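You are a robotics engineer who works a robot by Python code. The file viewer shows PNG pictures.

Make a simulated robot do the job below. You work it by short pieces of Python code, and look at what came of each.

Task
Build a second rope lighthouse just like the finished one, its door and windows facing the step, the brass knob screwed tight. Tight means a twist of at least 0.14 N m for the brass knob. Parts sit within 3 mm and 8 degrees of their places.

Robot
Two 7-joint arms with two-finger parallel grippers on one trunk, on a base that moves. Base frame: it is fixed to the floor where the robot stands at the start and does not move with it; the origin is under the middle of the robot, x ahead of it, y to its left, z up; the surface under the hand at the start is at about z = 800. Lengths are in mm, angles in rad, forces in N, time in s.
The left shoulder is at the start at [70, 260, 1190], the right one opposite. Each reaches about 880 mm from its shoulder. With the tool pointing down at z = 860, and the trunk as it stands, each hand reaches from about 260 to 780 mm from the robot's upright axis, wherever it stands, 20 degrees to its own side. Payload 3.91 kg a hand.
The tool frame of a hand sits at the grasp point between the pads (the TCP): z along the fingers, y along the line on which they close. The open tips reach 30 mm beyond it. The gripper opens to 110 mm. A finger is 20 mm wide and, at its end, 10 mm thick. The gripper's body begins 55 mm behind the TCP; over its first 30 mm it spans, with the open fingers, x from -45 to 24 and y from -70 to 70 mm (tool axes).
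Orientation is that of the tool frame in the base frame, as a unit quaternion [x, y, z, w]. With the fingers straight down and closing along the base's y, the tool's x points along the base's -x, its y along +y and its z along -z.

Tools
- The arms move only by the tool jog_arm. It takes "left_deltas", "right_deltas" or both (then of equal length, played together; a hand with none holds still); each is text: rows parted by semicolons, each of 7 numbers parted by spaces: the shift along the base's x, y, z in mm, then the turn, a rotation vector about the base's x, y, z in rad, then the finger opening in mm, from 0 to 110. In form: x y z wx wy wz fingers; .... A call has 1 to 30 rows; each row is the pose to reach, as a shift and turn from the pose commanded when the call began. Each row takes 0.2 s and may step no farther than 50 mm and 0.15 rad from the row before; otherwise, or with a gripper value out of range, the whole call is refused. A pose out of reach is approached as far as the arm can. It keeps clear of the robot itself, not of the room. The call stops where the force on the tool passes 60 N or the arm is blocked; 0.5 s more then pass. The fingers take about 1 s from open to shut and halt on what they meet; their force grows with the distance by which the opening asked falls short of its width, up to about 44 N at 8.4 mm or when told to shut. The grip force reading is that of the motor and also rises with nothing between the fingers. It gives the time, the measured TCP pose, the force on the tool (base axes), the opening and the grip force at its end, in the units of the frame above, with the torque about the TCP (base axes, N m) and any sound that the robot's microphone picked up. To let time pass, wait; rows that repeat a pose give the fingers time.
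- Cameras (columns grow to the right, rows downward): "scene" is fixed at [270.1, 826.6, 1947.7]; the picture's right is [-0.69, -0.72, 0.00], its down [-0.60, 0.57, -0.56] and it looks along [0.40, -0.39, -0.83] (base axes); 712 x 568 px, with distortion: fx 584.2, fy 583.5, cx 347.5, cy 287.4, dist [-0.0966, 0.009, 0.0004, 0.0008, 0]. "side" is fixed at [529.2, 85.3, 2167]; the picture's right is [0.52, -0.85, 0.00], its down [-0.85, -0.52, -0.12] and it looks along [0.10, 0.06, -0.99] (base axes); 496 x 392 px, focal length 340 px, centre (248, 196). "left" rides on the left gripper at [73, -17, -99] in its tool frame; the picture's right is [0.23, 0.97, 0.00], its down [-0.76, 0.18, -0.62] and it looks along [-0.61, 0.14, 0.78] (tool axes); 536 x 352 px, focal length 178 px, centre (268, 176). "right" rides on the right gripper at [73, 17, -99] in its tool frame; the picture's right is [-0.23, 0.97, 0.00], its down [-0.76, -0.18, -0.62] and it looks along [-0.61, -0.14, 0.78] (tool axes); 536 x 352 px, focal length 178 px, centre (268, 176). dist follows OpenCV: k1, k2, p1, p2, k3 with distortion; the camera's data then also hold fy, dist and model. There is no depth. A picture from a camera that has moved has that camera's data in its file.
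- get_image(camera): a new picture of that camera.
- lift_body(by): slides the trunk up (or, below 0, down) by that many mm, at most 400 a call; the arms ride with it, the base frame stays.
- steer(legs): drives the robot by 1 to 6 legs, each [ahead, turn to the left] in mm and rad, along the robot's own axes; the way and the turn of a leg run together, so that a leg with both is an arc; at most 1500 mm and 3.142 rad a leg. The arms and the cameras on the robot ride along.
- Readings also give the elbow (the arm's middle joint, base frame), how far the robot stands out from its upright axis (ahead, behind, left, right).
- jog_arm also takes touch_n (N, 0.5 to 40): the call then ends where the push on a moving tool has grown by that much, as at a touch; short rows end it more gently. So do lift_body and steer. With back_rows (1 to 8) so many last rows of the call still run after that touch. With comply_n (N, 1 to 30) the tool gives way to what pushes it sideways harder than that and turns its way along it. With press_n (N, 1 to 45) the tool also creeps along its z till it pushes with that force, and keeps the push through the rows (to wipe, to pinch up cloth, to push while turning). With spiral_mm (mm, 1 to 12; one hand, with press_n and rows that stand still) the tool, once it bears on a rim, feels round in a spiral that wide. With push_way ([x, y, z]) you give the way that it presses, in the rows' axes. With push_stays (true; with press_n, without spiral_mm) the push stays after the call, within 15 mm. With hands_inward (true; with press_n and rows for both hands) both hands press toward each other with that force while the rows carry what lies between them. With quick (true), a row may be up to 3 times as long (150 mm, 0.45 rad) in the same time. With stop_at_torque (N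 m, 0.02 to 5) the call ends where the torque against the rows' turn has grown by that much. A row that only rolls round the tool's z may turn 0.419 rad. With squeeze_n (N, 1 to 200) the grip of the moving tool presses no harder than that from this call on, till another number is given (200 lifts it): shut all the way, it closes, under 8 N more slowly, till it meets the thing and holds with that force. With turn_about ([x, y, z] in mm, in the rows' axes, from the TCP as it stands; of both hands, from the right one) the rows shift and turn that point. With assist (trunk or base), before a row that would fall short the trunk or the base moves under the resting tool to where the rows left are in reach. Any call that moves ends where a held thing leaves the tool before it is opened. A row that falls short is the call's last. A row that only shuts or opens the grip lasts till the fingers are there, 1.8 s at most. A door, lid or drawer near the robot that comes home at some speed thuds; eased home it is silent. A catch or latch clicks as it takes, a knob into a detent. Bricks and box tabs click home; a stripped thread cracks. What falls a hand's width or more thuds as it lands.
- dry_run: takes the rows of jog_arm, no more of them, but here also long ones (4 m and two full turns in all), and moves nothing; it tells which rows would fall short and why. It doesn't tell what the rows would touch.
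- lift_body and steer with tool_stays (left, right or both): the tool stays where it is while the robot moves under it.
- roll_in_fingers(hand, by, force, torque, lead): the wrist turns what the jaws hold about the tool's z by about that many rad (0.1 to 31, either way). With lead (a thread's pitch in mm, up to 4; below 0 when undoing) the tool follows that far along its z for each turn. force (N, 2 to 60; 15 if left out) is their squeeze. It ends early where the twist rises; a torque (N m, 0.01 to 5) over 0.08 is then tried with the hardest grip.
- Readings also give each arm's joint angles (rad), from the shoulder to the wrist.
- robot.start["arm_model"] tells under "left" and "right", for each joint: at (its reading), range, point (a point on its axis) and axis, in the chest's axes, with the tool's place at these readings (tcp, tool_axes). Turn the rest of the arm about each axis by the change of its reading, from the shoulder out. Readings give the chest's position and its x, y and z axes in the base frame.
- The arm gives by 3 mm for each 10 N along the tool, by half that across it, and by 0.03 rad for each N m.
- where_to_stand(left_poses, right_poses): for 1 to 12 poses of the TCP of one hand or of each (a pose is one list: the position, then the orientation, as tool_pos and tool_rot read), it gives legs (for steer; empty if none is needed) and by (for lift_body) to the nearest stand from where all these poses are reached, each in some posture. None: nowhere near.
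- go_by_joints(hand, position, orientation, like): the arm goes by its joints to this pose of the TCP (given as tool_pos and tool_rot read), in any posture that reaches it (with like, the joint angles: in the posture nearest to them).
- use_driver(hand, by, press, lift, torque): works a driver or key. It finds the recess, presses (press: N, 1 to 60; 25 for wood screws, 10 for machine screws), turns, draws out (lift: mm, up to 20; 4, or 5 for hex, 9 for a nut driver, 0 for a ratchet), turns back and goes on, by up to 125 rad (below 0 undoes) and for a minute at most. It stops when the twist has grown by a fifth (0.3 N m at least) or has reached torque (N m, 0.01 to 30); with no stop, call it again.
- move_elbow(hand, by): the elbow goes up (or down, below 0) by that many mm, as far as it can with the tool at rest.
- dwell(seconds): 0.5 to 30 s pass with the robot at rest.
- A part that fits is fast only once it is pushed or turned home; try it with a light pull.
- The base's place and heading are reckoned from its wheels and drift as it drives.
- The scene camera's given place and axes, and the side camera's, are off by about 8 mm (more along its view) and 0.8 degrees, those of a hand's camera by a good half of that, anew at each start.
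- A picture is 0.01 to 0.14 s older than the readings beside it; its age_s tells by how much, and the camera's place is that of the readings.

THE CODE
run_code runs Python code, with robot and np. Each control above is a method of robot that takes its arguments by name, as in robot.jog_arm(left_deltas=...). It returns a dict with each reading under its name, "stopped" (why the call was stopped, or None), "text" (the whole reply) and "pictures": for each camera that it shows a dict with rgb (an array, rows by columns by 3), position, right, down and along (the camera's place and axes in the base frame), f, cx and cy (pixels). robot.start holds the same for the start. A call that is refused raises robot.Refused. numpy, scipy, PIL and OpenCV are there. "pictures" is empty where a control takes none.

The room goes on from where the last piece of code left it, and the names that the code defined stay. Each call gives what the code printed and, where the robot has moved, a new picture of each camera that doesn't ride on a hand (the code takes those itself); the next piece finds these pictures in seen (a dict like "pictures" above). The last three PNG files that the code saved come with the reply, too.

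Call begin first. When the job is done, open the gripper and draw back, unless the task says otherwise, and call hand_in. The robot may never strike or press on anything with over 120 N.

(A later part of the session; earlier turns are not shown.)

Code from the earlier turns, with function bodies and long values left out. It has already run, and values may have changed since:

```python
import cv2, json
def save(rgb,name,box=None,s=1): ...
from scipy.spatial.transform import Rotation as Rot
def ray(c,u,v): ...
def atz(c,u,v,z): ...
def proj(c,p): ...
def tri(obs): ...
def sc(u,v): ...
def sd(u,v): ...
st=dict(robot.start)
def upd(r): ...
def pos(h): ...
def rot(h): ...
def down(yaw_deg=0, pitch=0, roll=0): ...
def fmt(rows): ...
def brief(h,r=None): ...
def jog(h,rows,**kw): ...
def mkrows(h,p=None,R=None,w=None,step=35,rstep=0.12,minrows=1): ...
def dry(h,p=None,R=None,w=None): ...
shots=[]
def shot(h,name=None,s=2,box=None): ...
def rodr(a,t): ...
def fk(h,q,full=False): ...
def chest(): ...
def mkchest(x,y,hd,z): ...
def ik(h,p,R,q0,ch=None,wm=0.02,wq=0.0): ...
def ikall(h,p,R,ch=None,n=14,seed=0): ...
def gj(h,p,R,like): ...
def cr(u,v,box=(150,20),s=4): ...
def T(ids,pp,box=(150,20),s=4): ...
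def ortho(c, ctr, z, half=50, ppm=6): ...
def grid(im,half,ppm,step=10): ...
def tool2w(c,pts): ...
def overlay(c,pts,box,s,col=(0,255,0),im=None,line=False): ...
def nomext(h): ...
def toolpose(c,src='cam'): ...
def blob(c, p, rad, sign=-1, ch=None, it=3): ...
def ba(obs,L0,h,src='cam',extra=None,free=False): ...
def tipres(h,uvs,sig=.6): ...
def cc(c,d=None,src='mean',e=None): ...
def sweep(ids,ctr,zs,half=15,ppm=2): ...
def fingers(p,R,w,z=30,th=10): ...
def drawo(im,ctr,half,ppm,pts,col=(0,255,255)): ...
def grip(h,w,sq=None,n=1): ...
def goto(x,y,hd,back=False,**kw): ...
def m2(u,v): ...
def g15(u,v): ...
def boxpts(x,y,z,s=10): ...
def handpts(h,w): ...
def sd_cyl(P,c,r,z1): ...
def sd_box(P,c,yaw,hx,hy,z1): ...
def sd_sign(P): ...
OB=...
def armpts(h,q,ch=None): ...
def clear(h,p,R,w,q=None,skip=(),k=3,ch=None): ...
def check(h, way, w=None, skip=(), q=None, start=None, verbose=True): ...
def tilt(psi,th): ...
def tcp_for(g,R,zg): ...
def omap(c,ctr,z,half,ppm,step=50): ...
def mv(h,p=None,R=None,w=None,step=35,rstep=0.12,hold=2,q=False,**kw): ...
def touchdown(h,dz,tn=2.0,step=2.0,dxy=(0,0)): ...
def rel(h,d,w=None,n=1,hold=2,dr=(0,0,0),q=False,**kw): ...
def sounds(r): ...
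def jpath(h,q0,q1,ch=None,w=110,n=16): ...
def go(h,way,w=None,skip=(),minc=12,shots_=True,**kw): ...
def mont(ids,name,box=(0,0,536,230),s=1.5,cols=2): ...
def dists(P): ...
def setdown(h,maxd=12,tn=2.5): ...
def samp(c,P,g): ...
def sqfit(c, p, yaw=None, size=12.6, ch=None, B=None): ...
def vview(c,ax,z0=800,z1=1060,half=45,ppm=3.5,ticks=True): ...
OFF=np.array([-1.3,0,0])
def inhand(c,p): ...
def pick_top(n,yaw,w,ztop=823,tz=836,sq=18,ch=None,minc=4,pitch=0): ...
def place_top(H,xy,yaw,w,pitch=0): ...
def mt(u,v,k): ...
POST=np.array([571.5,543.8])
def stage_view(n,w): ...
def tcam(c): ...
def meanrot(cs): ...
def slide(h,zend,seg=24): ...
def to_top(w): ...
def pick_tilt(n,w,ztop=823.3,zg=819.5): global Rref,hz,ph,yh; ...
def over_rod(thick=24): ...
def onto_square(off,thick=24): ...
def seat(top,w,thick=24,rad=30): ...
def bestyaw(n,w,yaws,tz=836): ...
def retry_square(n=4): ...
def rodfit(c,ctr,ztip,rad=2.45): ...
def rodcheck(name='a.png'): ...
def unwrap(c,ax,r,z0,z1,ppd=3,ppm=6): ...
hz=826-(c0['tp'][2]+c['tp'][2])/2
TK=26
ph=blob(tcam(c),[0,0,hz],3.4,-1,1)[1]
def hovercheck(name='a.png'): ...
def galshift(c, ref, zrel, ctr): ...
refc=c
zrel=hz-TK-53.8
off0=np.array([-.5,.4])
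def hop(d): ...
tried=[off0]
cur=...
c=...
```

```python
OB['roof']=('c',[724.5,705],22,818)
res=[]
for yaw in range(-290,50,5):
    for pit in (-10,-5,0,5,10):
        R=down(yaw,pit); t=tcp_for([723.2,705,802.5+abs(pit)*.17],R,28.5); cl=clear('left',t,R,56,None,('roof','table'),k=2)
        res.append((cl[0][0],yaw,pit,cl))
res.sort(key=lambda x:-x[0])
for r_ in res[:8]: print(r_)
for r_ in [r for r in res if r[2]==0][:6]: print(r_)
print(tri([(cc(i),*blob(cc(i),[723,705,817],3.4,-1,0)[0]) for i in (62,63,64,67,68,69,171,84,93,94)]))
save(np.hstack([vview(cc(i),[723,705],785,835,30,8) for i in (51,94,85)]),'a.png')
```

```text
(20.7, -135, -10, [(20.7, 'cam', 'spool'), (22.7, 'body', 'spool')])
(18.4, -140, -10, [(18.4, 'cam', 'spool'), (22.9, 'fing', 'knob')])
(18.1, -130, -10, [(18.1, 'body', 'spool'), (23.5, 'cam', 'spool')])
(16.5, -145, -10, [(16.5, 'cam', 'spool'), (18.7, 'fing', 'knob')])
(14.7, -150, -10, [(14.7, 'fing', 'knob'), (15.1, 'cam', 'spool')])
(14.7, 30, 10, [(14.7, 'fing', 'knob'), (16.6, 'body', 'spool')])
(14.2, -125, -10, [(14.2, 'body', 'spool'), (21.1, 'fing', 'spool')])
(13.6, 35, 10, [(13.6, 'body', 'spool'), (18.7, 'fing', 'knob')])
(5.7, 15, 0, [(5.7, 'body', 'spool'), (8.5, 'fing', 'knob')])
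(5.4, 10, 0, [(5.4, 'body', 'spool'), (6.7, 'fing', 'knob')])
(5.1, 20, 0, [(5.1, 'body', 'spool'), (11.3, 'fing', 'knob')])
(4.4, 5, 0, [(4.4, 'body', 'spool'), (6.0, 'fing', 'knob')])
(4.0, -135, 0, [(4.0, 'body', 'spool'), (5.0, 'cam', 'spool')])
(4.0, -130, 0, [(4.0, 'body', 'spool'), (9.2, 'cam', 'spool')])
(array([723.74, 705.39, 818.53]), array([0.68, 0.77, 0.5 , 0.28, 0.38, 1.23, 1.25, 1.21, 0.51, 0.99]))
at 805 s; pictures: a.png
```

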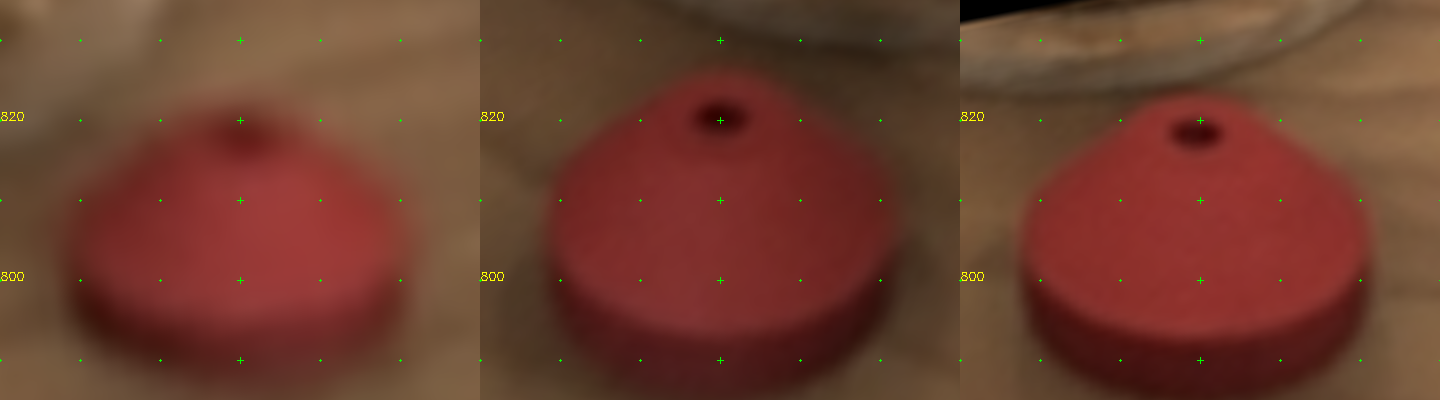

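```python
R=down(-136,-7); t=tcp_for([723.7,705.4,804],R,28); print(t,clear('left',t,R,56,None,('roof','table')))
go('left',[([660,620,1090],down(-160))],shots_=False)
r=upd(robot.lift_body(by=-40)); print(st['chest position'])
a=go('left',[([700,670,960],R),(t+[0,0,55],R)],w=56,q=True)
c=cc(a[-1]); p=blob(c,[723.7,705.4,818],3.4,-1,0)[1]; print(p)
t=tcp_for(np.r_[p[:2],804],R,28)
mv('left',t+[0,0,8],R,step=8,touch_n=3.5); assert not st['stopped']
c=cc(shot('left','a.png',4,(190,60,350,210))); p=blob(c,p,3.4,-1,0)[1]; off=tcp_for(np.r_[p[:2],804],R,28)-c['tp']; print(p,off)
```

```text
[721.25 703.03 831.79] [(15.1, 'cam', 'spool'), (16.8, 'body', 'spool'), (24.7, 'fing', 'fplate')]
[ 660.  620. 1090.] ikerr 0.0 margin 0.23 [ 2.05  0.67 -2.27  1.47 -1.22  0.41 -0.47] [(('fing', 'post'), 27.9), (('fing', 'stack'), 48.6), (('body', 'post'), 105.6)]
left t 806.1 pos [ 658.3  616.8 1091.8] ypr [-160.3     0.15   -0.21] F [0.5, 0.0, -0.2] T [0.0, -0.03, -0.02] w 50.0 g 0.0 stop None 
[2.018, 0.691, -2.194, 1.47, -1.281, 0.368, -0.487] [440.6, 709.8, 1403.9]
[77.0, 231.2, 1247.4]
[700. 670. 960.] ikerr 0.0 margin 0.25 [ 1.78  0.69 -2.16  1.24 -1.16  0.18 -0.22] [(('fing', 'spool'), 66.5), (('body', 'fin'), 80.1), (('body', 'stack'), 84.9)]
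[721.25 703.03 886.79] ikerr 0.0 margin 0.34 [ 1.57  0.64 -2.09  0.92 -1.09  0.19 -0.42] [(('fing', 'spool'), 26.8), (('fing', 'roof'), 38.5), (('body', 'spool'), 38.9)]
shot 204 left
shot 205 left
[1.625, 0.63, -2.21, 0.974, -1.028, 0.25, -0.356] [478.1, 690.6, 1242.8]
[723.29 706.49 818.  ]
left t 812.5 pos [719.7 704.8 840. ] ypr [-136.23    6.94   -0.05] F [0.4, -0.1, -0.6] T [-0.01, -0.01, 0.0] w 56.1 g 0.1 stop None 
shot 206 left
[723.33 706.08 818.  ] [ 0.47 -0.52 -7.48]
at 813 s; pictures: scene, side, a.png
```

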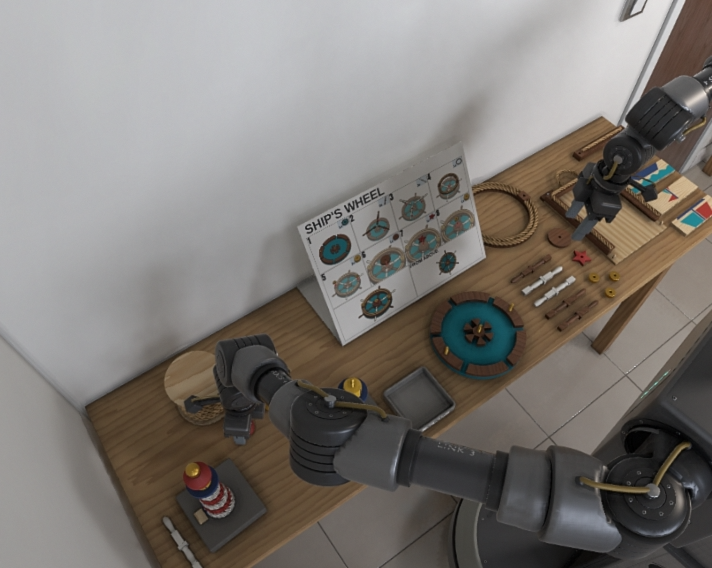

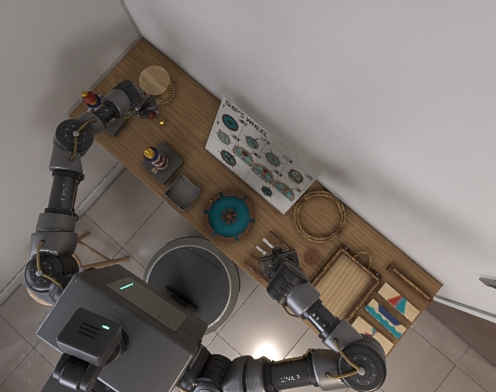

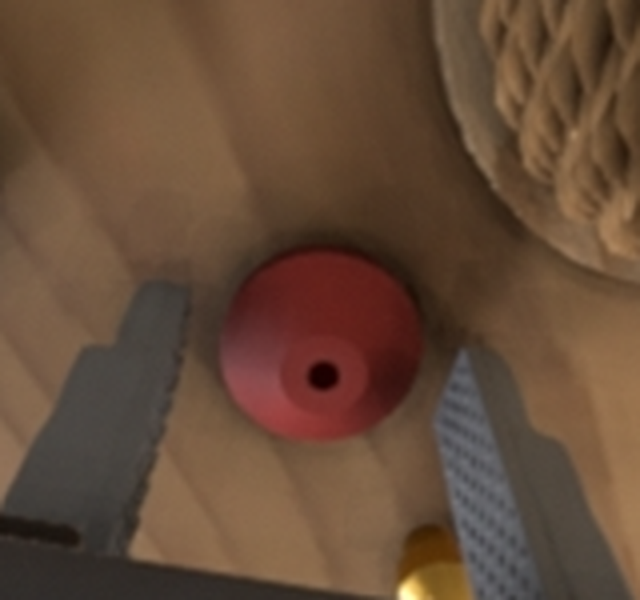

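```python
import inspect
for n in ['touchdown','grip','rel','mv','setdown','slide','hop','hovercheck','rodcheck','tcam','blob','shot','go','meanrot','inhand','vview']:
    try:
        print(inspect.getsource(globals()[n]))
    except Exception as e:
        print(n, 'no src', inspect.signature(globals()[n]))
brief('left'); print(off,p)
c=shot('left','a',2)
```

```text
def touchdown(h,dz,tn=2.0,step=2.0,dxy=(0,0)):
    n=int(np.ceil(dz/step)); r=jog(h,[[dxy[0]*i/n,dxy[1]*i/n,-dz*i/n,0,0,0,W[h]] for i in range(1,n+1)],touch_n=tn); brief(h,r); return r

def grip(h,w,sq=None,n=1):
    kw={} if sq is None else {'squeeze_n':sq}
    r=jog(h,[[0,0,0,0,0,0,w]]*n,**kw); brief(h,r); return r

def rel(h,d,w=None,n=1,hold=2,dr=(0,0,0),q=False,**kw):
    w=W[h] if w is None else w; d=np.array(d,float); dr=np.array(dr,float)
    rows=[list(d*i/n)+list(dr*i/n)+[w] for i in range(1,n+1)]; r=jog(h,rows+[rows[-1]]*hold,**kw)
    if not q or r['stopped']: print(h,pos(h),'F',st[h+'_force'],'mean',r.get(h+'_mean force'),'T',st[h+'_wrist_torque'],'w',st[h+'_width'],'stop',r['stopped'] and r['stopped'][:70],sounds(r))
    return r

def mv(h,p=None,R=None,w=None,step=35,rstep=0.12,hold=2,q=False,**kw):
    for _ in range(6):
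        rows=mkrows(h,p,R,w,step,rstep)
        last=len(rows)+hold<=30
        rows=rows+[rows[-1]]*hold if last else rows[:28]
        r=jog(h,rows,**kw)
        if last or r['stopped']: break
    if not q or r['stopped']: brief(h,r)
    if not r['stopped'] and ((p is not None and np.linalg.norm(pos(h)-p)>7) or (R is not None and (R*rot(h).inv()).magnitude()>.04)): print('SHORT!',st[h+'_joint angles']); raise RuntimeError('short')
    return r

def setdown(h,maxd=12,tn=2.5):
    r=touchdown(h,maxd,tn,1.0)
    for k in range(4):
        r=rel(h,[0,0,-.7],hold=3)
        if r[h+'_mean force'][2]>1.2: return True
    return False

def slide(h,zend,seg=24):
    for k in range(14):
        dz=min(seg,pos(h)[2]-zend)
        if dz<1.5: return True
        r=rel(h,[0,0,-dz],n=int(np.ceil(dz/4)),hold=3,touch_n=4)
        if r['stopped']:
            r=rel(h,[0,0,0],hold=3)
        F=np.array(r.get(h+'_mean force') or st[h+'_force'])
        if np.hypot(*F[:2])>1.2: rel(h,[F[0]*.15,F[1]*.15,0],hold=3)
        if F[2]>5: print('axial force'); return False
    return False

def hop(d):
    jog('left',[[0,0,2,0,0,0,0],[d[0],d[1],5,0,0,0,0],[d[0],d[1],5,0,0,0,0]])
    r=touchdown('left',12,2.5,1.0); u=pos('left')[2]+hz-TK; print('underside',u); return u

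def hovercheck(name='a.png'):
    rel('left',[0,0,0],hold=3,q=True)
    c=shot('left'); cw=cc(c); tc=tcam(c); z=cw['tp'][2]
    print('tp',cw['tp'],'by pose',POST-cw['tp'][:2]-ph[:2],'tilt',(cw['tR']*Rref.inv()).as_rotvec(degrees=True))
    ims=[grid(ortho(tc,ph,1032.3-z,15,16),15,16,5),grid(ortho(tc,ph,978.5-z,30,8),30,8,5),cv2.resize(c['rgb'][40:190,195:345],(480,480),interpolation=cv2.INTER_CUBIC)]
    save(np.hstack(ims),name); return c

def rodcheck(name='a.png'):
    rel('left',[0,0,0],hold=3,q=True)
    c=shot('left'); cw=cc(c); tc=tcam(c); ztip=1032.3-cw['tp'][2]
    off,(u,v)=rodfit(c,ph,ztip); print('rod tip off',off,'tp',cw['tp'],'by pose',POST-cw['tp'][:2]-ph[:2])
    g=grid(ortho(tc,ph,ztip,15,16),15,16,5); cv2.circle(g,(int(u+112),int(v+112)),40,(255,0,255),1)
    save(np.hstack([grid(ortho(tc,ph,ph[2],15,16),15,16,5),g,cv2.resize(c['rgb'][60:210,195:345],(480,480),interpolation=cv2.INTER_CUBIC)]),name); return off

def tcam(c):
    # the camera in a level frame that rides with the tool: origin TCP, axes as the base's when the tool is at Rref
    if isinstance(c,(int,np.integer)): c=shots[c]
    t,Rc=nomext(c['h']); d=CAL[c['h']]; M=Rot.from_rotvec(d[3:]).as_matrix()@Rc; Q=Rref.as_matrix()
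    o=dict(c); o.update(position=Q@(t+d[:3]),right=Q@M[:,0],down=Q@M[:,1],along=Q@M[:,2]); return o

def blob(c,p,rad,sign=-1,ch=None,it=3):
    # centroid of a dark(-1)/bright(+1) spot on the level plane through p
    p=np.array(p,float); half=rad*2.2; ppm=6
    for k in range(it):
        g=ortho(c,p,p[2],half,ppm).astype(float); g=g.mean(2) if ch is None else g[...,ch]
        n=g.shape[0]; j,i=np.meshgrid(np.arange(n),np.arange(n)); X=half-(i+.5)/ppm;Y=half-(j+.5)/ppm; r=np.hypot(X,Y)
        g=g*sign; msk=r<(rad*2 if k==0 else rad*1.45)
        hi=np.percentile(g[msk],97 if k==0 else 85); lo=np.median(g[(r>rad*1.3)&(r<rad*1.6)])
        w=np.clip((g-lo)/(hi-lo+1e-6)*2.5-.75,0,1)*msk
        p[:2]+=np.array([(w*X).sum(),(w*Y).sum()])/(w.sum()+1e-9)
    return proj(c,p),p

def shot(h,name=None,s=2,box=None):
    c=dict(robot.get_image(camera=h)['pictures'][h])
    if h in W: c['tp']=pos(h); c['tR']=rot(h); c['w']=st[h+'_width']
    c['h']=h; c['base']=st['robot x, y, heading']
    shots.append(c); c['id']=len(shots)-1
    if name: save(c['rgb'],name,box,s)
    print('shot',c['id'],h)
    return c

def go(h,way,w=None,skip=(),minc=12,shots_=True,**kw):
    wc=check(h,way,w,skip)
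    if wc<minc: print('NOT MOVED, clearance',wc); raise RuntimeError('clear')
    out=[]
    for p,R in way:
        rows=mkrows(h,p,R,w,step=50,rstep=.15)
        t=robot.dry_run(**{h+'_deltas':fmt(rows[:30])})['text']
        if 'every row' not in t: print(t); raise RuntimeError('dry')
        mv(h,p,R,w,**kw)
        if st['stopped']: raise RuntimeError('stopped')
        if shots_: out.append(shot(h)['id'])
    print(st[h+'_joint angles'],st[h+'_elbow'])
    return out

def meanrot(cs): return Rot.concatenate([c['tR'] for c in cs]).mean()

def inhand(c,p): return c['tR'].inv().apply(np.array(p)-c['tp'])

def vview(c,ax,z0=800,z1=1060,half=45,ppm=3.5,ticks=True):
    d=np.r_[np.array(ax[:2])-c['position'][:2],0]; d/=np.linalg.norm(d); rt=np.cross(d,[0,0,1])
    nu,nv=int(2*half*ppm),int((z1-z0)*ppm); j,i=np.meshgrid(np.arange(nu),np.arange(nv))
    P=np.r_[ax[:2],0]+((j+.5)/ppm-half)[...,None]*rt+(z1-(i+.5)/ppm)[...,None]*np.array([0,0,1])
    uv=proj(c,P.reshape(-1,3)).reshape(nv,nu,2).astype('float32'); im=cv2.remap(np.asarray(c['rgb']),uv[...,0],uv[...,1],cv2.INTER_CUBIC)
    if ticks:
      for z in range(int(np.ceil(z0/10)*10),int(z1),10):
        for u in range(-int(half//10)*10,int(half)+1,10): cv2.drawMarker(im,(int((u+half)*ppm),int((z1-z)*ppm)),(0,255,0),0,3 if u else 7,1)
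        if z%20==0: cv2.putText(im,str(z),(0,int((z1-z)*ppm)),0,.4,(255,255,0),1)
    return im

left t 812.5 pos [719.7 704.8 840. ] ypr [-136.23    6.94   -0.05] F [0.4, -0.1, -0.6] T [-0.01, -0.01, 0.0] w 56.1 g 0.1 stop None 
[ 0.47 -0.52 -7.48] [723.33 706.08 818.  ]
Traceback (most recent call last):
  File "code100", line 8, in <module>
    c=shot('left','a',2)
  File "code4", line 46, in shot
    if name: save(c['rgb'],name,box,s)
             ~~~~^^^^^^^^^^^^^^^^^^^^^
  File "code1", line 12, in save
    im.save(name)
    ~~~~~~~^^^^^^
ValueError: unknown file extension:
at 813 s; pictures: none, as the robot has not moved
```

```python
c=shot('left','a.png',2); c0=c
print(OB.keys()); print(OB['roof'],OB['stack'])
print(blob(cc(c),[723.3,706.1,818],3.4,-1,0))
```

```text
shot 208 left
dict_keys(['post', 'plate', 'fin', 'fplate', 'spool', 'roof', 'tray', 'jig', 'knob', 'stack'])
('c', [724.5, 705], 22, 818) ('c', [np.float64(572.8), np.float64(543.8)], 30, 1006)
(array([270.35, 153.55]), array([723.32, 706.08, 818.  ]))
at 813 s; pictures: a.png
```

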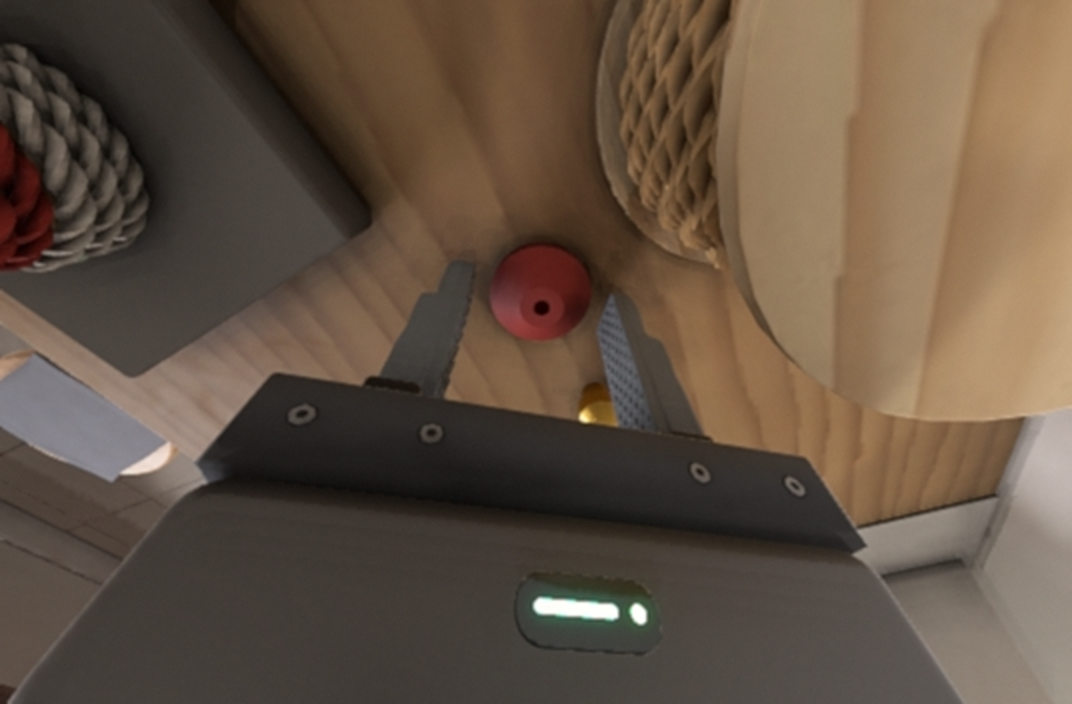

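```python
r=touchdown('left',12,2.0,1.0,dxy=(0.47,-0.52))
r=rel('left',[0,0,0],hold=3)
c=shot('left','a.png',2,box=None)
```

```text
left t 815.4 pos [721.2 703.3 831. ] ypr [-136.23    6.94   -0.05] F [-0.6, 0.5, 0.9] T [0.02, -0.03, 0.03] w 56.1 g 0.1 stop stopped in row 12 (left hand): the force on the tool changed by as much as was asked; the commanded pose now lies on the row's line, as far along as the tool got 
left [719.6 703.4 830.6] F [0.3, 0.3, 0.4] mean [-0.41, 0.26, 0.75] T [-0.02, -0.04, 0.04] w 56.1 stop None []
shot 209 left
at 816 s; pictures: scene, side, a.png
```

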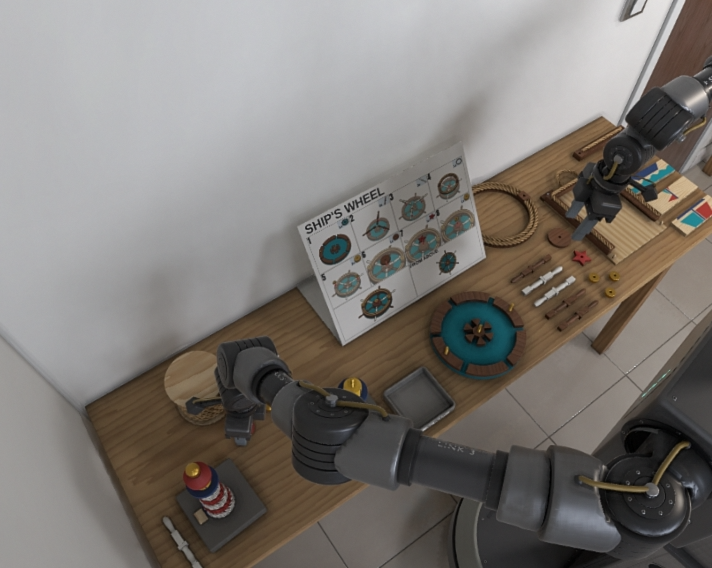

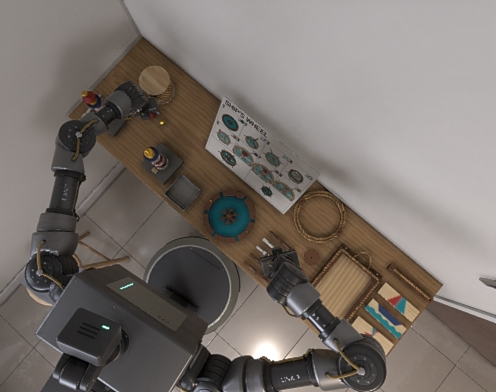

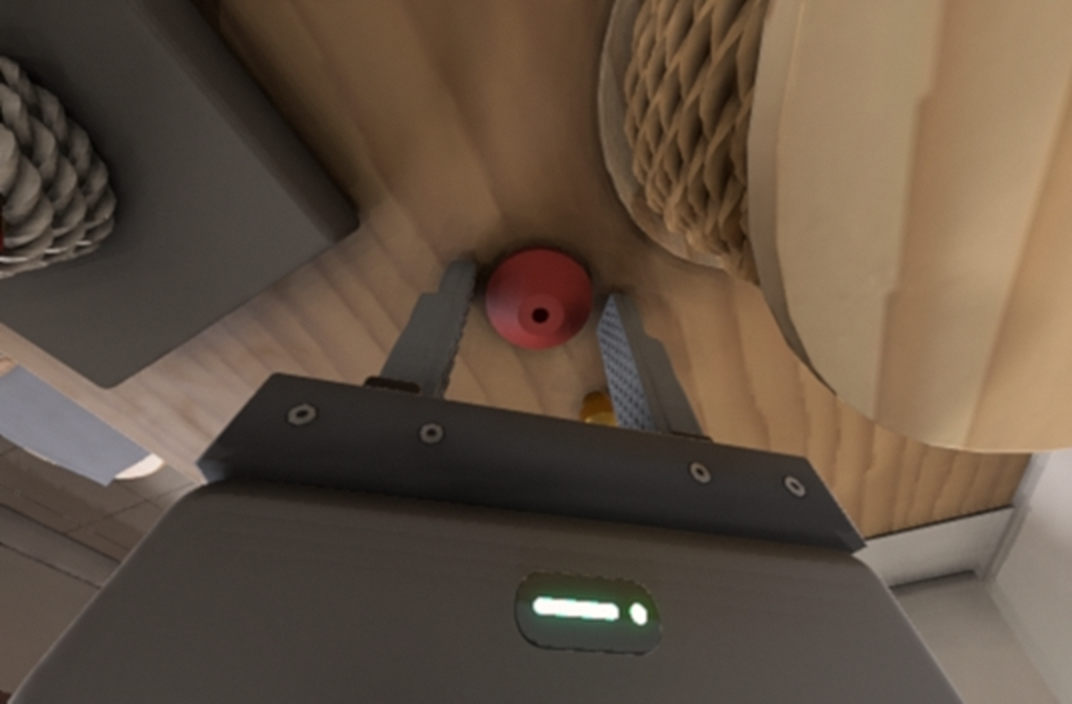

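```python
r=rel('left',[0,0,1.3],hold=3)
c0=shot('left')
r=grip('left',0,20,2)
r=rel('left',[0,0,0],hold=3)
c=shot('left','a.png',2)
Rref=meanrot([c0,c]); hz=818-np.mean([c0['tp'][2],c['tp'][2]]); TK=18
print(hz)
for cx in (c0,c):
    print(blob(tcam(cx),[3,1.5,hz],3.4,-1,0))
ph=blob(tcam(c),[3,1.5,hz],3.4,-1,0)[1]
save(np.hstack([grid(ortho(tcam(c),ph,hz,30,8),30,8,5),grid(ortho(tcam(c),ph,hz-11,30,8),30,8,5)]),'b.png')
```

```text
left [718.9 703.2 831.7] F [-0.1, 0.6, -0.4] mean [0.21, 0.11, 0.02] T [0.0, -0.01, -0.01] w 56.1 stop None []
shot 210 left
left t 819.0 pos [720.6 703.9 831.7] ypr [-135.75    6.9     0.08] F [0.3, -0.7, 0.9] T [0.0, 0.02, 0.02] w 43.1 g 21.1 stop None 
left [720.6 703.9 831.6] F [0.4, 0.4, 0.1] mean [0.14, 0.16, 0.05] T [-0.04, 0.01, 0.01] w 43.1 stop None []
shot 211 left
-13.650000000000091
(array([270.79, 156.94]), array([  3.31,   2.36, -13.65]))
(array([270.27, 157.27]), array([  2.83,   2.34, -13.65]))
at 820 s; pictures: scene, side, a.png, b.png
```

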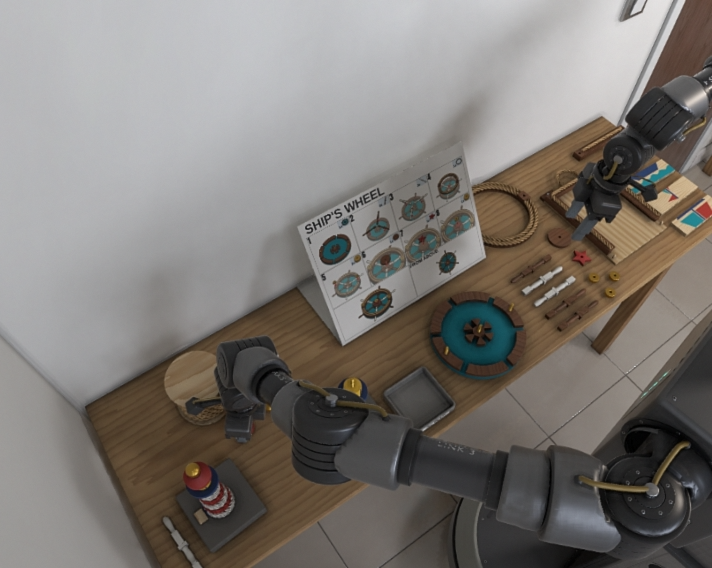

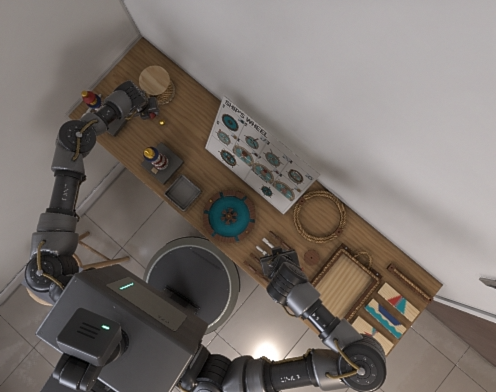

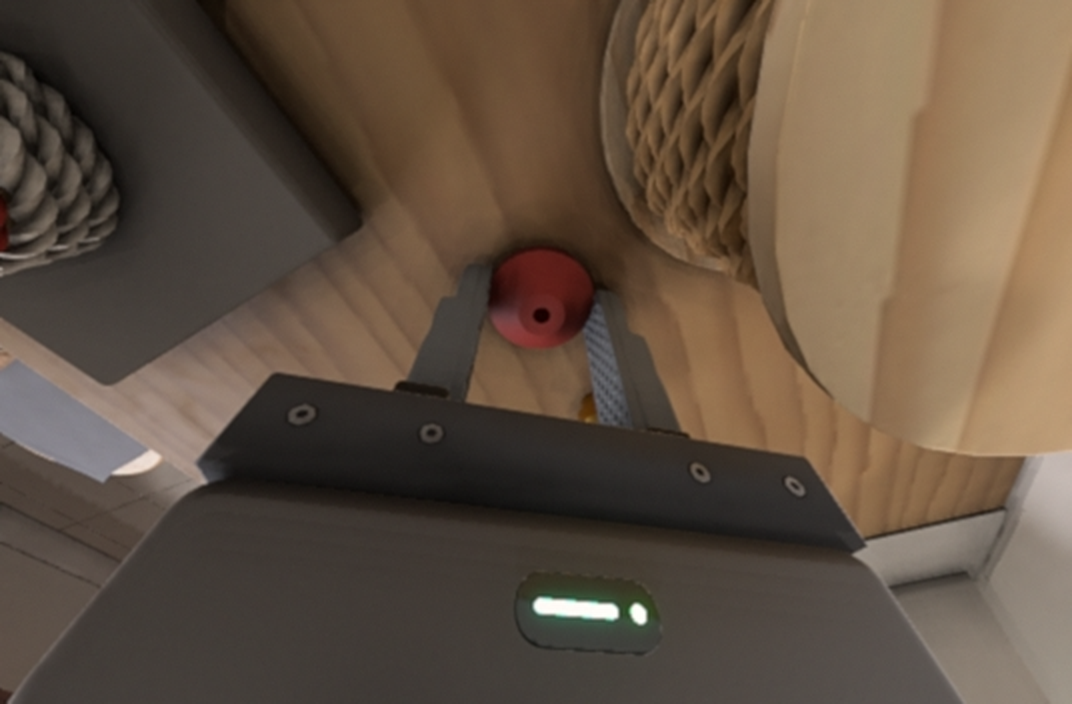

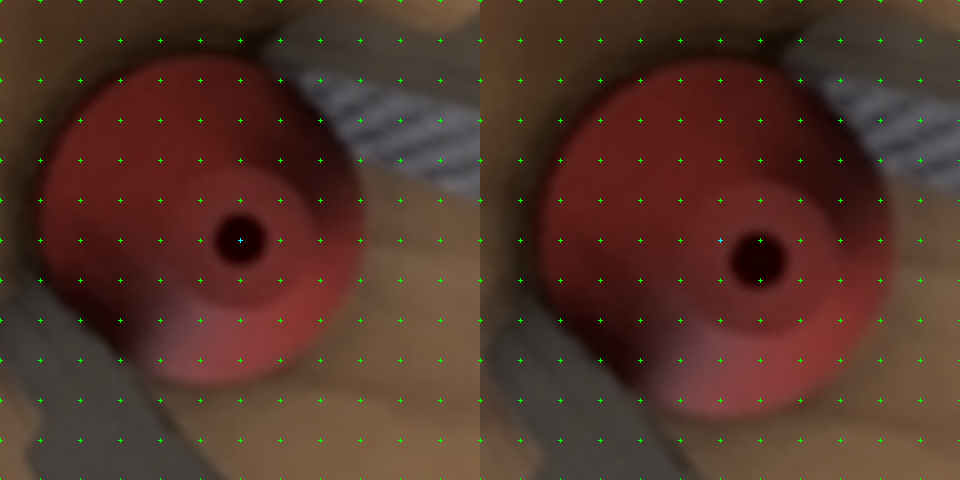

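```python
OB.pop('roof')
r=rel('left',[0,0,12],n=3,hold=2,touch_n=5)
c=shot('left'); print(blob(tcam(c),ph,3.4,-1,0))
r=rel('left',[-4,0,60],n=5,hold=2)
c=shot('left','a.png',2); print(blob(tcam(c),ph,3.4,-1,0))
save(np.hstack([grid(ortho(tcam(c),ph,hz,30,8),30,8,5),grid(ortho(tcam(c),ph,hz-11,30,8),30,8,5)]),'b.png')
print(st['left_joint angles'],st['chest'] if 'chest' in st else [k for k in st])
```

```text
left [720.2 704.7 843. ] F [0.3, 0.0, 0.1] mean [-0.31, 0.21, -0.06] T [-0.01, -0.01, 0.0] w 43.1 stop None []
shot 212 left
(array([270.26, 157.26]), array([  2.82,   2.35, -13.65]))
left [715.1 702.9 905.1] F [0.3, -0.3, 0.0] mean [-0.35, -0.04, 0.11] T [-0.02, 0.01, 0.01] w 43.1 stop None []
shot 213 left
(array([270.28, 157.3 ]), array([  2.82,   2.31, -13.65]))
[1.628, 0.668, -2.103, 1.005, -1.117, 0.185, -0.384] ['stopped', 'text', 'time', 'left_tool_pos', 'left_tool_rot', 'left_force', 'left_wrist_torque', 'left_width', 'left_grasp_force', 'left_joint angles', 'left_elbow', 'right_tool_pos', 'right_tool_rot', 'right_force', 'right_wrist_torque', 'right_width', 'right_grasp_force', 'right_joint angles', 'right_elbow', 'trunk travel left (down, up)', 'robot x, y, heading', 'stands out', 'chest position', 'chest axes', 'pictures', 'arm_model', "right joints allow a turn about the tool's z of", 'right hand out of reach, approached as far as the arm can', 'left_mean force', 'right_mean force', "left joints allow a turn about the tool's z of", 'stopped in row 9 (right hand)', 'stopped in row 13 (left hand)', 'stopped in row 11 (left hand)', 'stopped in row 7 (left hand)', 'stopped in row 12 (left hand)', 'stopped in row 10 (left hand)', 'stopped in row 8 (left hand)', 'stopped in row 4 (left hand)', 'stopped in row 9 (left hand)', 'stopped in row 5 (left hand)', 'stopped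 in row 11 (right hand)', 'stopped in row 3 (left hand)']
at 823 s; pictures: scene, side, a.png, b.png
```

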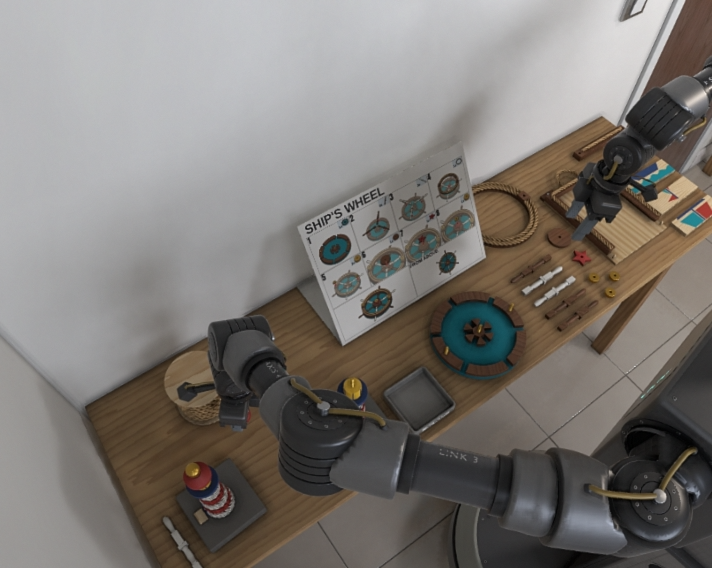

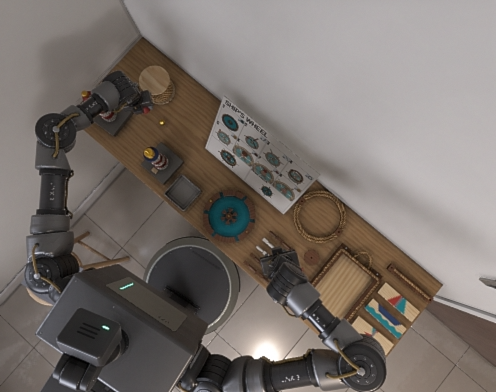

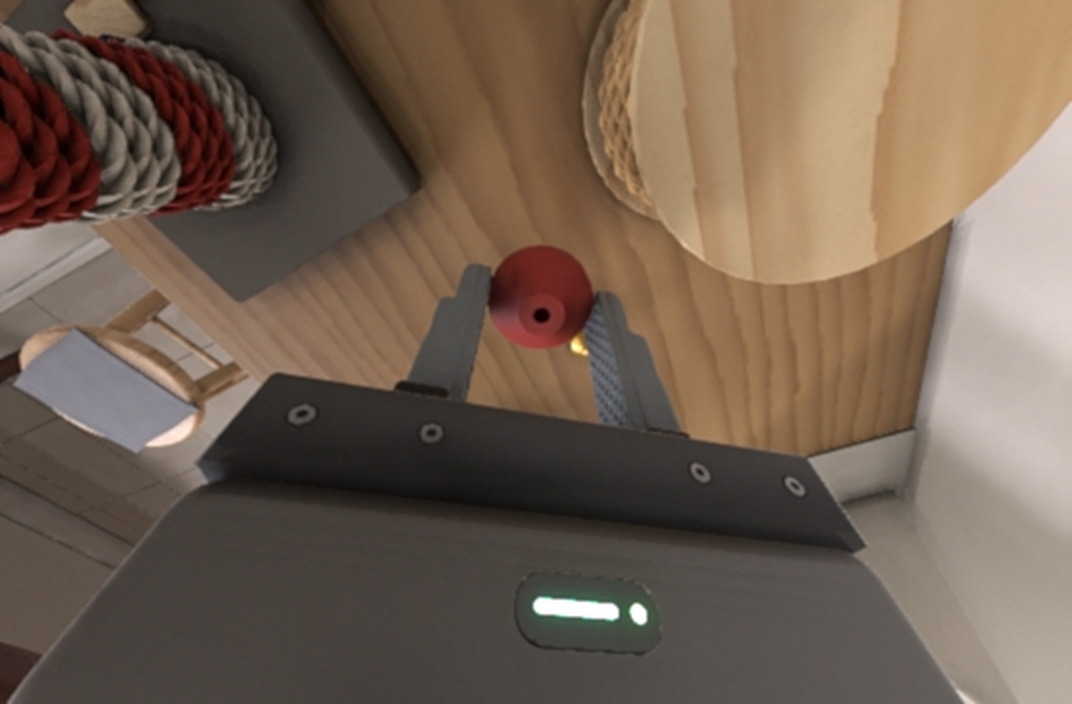

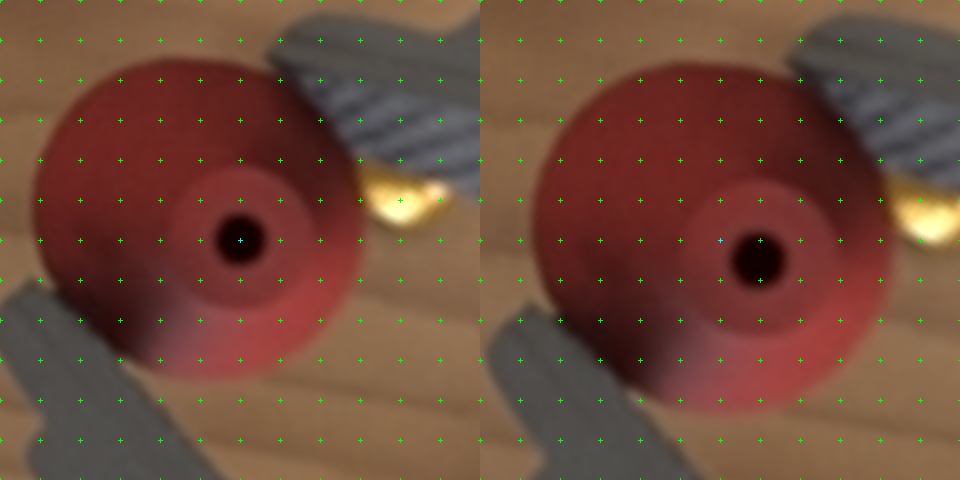

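```python
print(st['chest position'])
Rz=Rot.from_euler('z',-29,degrees=True)
R2=Rz*R
go('left',[(np.array([700,680,1000.]),R),(np.array([690,660,1090.]),R2)],shots_=False)
print(st['chest position'])
if st['chest position'][2]<1280:
    r=robot.lift_body(by=1290-st['chest position'][2]); upd(r); brief('left')
Rref=Rz*Rref; ph=Rz.apply(ph); print(ph)
zt=1032.3-hz+TK; print('touch z',zt)
go('left',[(np.r_[POST-ph[:2],zt+35],R2),(np.r_[POST-ph[:2],zt+6],R2)],shots_=True,skip=('post','stack'))
c=hovercheck(); print(blob(tcam(c),ph,3.4,-1,0))
```

```text
[77.5, 231.5, 1244.4]
[ 700.  680. 1000.] ikerr 0.0 margin 0.22 [ 1.86  0.71 -2.14  1.24 -1.25  0.21 -0.26] [(('fing', 'spool'), 49.3), (('body', 'fin'), 60.8), (('cam', 'fin'), 81.2)]
[ 690.  660. 1090.] ikerr 0.0 margin 0.21 [ 2.1   0.7  -2.26  1.36 -1.25  0.36 -0.69] [(('body', 'fin'), 81.6), (('fing', 'spool'), 114.2), (('body', 'stack'), 119.9)]
left t 823.8 pos [702.9 681.6 999.1] ypr [-136.01    7.04    0.  ] F [-0.6, 0.5, 0.0] T [-0.01, -0.01, -0.02] w 43.1 g 21.0 stop None 
left t 825.3 pos [ 688.8  659.5 1090.8] ypr [-164.91    6.91    0.22] F [-0.7, -0.4, 0.0] T [-0.02, -0.01, 0.03] w 43.1 g 21.1 stop None 
[2.065, 0.728, -2.161, 1.358, -1.321, 0.318, -0.707] [426.1, 719.4, 1369.6]
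[77.5, 230.4, 1244.7]
left t 826.5 pos [ 688.5  658.6 1135.3] ypr [-164.91    6.91    0.22] F [0.4, -0.3, -0.7] T [0.0, 0.02, 0.01] w 43.1 g 20.6 stop None 
[  3.6    0.67 -13.65]
touch z 1063.95
[ 567.9   543.13 1098.95] ikerr 0.0 margin 0.20 [ 2.15  0.74 -2.17  2.08 -1.2   0.15 -0.03] [(('body', 'fin'), 165.6), (('fing', 'fin'), 168.6), (('cam', 'bwall'), 185.5)]
[ 567.9   543.13 1069.95] ikerr 0.0 margin 0.29 [ 2.07  0.75 -2.17  2.08 -1.18  0.08 -0.03] [(('fing', 'plate'), 213.0), (('body', 'fin'), 213.4), (('fing', 'tray'), 215.6)]
left t 828.3 pos [ 567.3  542.1 1100.2] ypr [-164.92    6.92    0.11] F [-0.4, 0.5, 0.5] T [0.0, -0.04, -0.03] w 43.1 g 21.5 stop None 
shot 214 left
left t 829.3 pos [ 566.8  543.5 1070. ] ypr [-165.51    7.42   -0.21] F [0.7, -0.2, 0.5] T [0.02, -0.01, 0.02] w 43.1 g 21.0 stop None 
shot 215 left
[2.032, 0.763, -2.115, 2.077, -1.227, 0.056, -0.045] [424.4, 729.6, 1405.2]
shot 216 left
tp [ 568.5   543.69 1068.76] by pose [-0.6  -0.57] tilt [ 0.32 -0.33 -0.39]
(array([270.27, 157.31]), array([  3.58,   0.66, -13.65]))
at 830 s; pictures: scene, side, a.png
```

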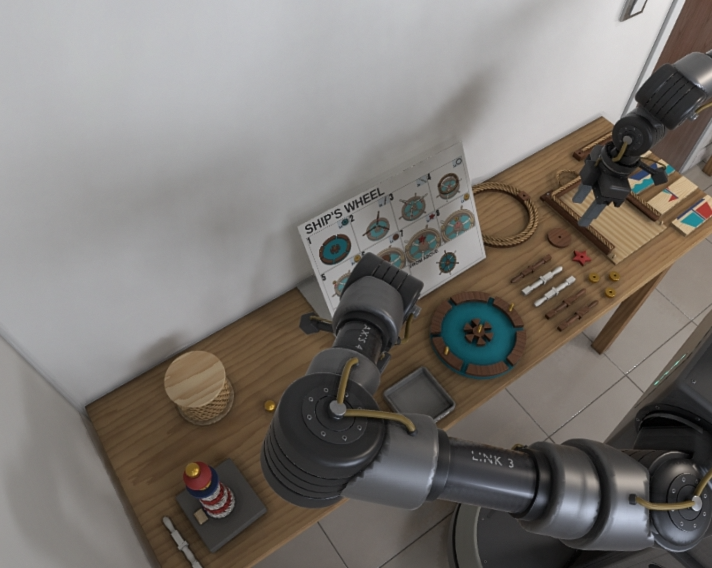

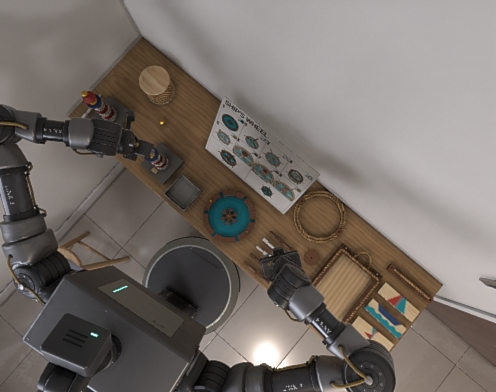

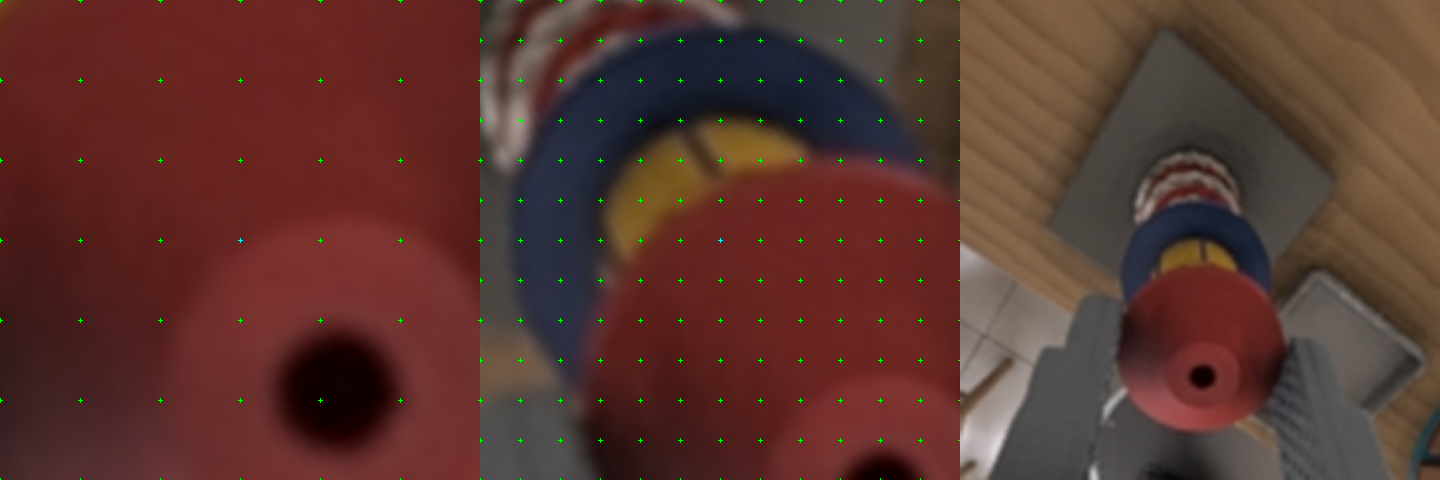

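```python
r=touchdown('left',12,2.0,1.0); print('underside',pos('left')[2]+hz-TK)
r=rel('left',[0,0,0],hold=3)
c=shot('left'); print(blob(tcam(c),ph,3.4,-1,0))
save(c['rgb'],'a.png',(195,60,345,210),4)
```

```text
left t 832.0 pos [ 569.6  542.8 1063.7] ypr [-165.39    7.2    -0.23] F [-1.5, -0.4, -0.8] T [0.01, -0.01, -0.01] w 43.1 g 21.5 stop stopped in row 7 (left hand): the force on the tool changed by as much as was asked; the commanded pose now lies on the row's line, as far along as the tool got 
underside 1032.05
left [ 569.9  542.9 1064.1] F [-1.1, 0.2, 0.2] mean [-0.41, -0.05, -0.18] T [-0.01, 0.01, 0.0] w 43.1 stop None []
shot 217 left
(array([270.28, 157.31]), array([  3.57,   0.65, -13.65]))
at 833 s; pictures: scene, side, a.png
```

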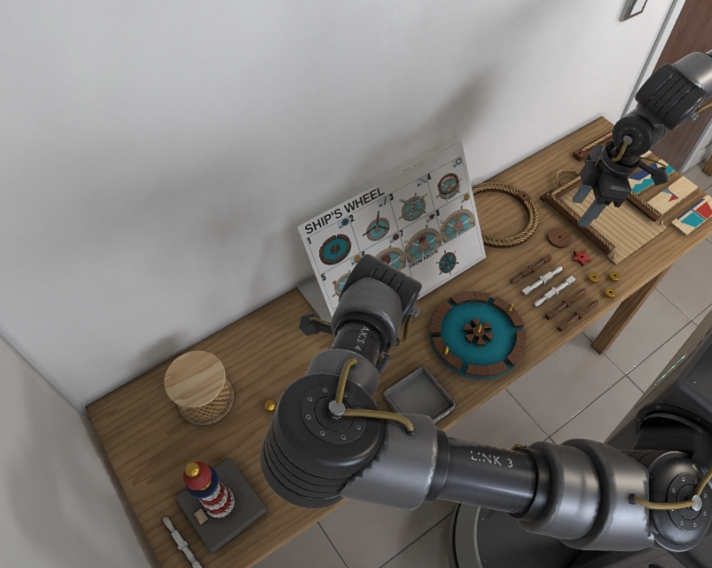

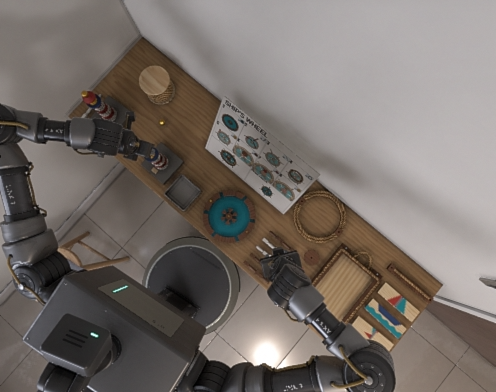

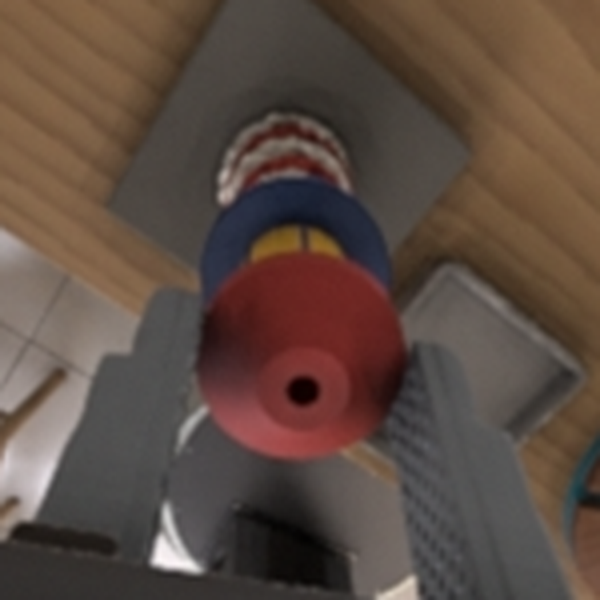

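```python
r=rel('left',[0,0,-1.5],n=2,hold=4)
c=shot('left'); print(blob(tcam(c),ph,3.4,-1,0))
for i in range(188,219):
    s=shots[i]
    if 'tp' in s: print(i,s['h'],s['tp'],s['w'],np.round(s['tR'].as_euler('ZYX',degrees=True),1))
```

```text
left [ 568.7  543.5 1063.1] F [-0.4, 0.0, -0.4] mean [-0.6, -0.19, 0.93] T [0.0, 0.02, -0.02] w 43.1 stop None []
shot 218 left
(array([270.28, 157.3 ]), array([  3.58,   0.66, -13.65]))
188 right [622.3 343.9 895.5] 49.6 [-120.2    9.9 -180. ]
189 left [ 600.1  681.9 1090.6] 49.7 [  5.    0.3 179.9]
190 left [ 688.   546.5 1068.8] 49.7 [ 10.1  -0.3 180. ]
191 left [652.6 382.  958.8] 49.7 [  14.7    0.2 -179.6]
192 left [625.  343.9 896.2] 49.7 [ 15.3  -0.2 180. ]
193 left [624.  346.2 865.1] 49.7 [ 15.2  -0.2 180. ]
194 left [624.4 346.4 838.6] 49.7 [ 14.7   0.4 179.7]
195 left [624.5 346.7 838.9] 30.1 [ 14.7   0.4 179.7]
196 left [624.4 345.2 879.4] 30.1 [ 14.7   0.4 179.7]
197 left [ 570.6  545.6 1107.6] 30.1 [ 14.7   0.4 179.7]
198 left [ 572.6  544.8 1077.5] 30.1 [ 14.7   0.4 179.7]
199 left [ 571.9  545.4 1070.5] 30.1 [ 14.7   0.3 179.7]
200 left [ 571.7  545.3 1071.2] 30.1 [ 14.6   0.3 179.8]
201 left [ 572.   543.9 1063.8] 30.1 [ 14.6   0.3 179.8]
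202 left [ 572.1  544.4 1017.4] 30.1 [ 14.6   0.3 179.8]
203 left [ 571.7  546.  1081.8] 50.0 [ 14.6   0.1 179.8]
204 left [701.9 669.3 958.7] 56.1 [ 44.4  -6.9 179.8]
205 left [720.4 704.2 888. ] 56.1 [  43.8   -6.9 -179.9]
206 left [719.7 704.8 840. ] 56.1 [  43.8   -6.9 -179.9]
207 left [719.7 704.8 840. ] 56.1 [  43.8   -6.9 -179.9]
208 left [719.7 704.8 840. ] 56.1 [  43.8   -6.9 -179.9]
209 left [719.6 703.4 830.6] 56.1 [  43.8   -7.  -180. ]
210 left [718.9 703.2 831.7] 56.1 [  43.8   -6.9 -179.9]
211 left [720.6 703.9 831.6] 43.1 [ 44.2  -6.9 179.9]
212 left [720.2 704.7 843. ] 43.1 [  44.4   -6.9 -180. ]
213 left [715.1 702.9 905.1] 43.1 [ 44.2  -6.9 179.9]
214 left [ 567.3  542.1 1100.2] 43.1 [ 15.1  -6.9 179.9]
215 left [ 566.8  543.5 1070. ] 43.1 [  14.5   -7.4 -179.8]
216 left [ 567.9  544.2 1069.4] 43.1 [  14.6   -7.3 -179.8]
217 left [ 569.9  542.9 1064.1] 43.1 [  14.6   -7.3 -179.8]
218 left [ 568.7  543.5 1063.1] 43.1 [  14.6   -7.3 -179.8]
at 834 s; pictures: scene, side
```

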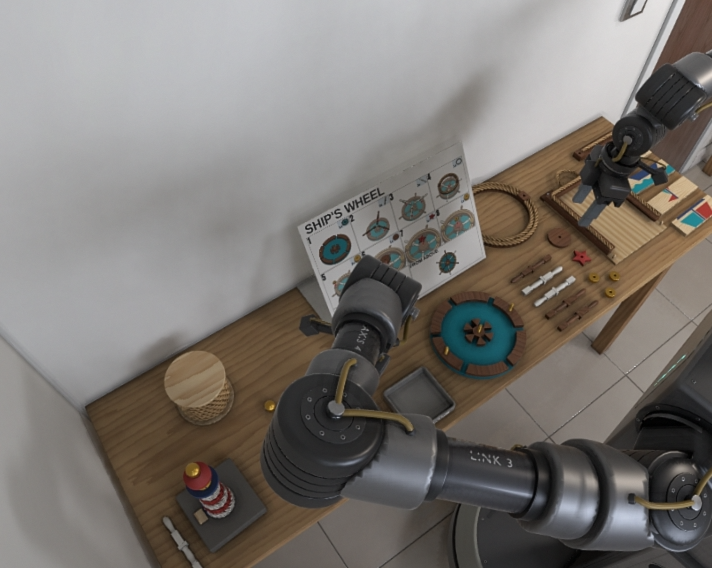

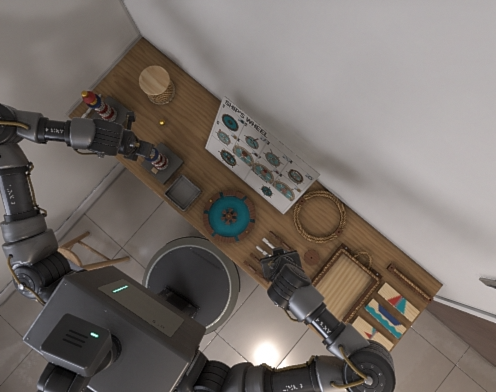

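```python
u=hop([-1.2,0.2])
r=rel('left',[0,0,0],hold=3)
c=shot('left'); print(blob(tcam(c),ph,3.4,-1,0))
print(galshift(c,shots[218],978.5-1063.5,ph))
save(c['rgb'],'a.png',(195,60,345,210),4)
```

```text
left t 837.8 pos [ 566.4  543.2 1056.1] ypr [-165.39    7.31   -0.22] F [-0.1, -0.4, -1.1] T [-0.01, 0.02, -0.02] w 43.1 g 21.1 stop None 
underside 1024.4499999999998
left [ 566.4  543.3 1056.1] F [0.3, -0.5, 0.8] mean [-0.11, -0.1, -0.1] T [-0.01, 0.01, -0.02] w 43.1 stop None []
shot 219 left
(array([270.27, 157.32]), array([  3.57,   0.65, -13.65]))
[-0.24 -0.45]
at 839 s; pictures: scene, side, a.png
```

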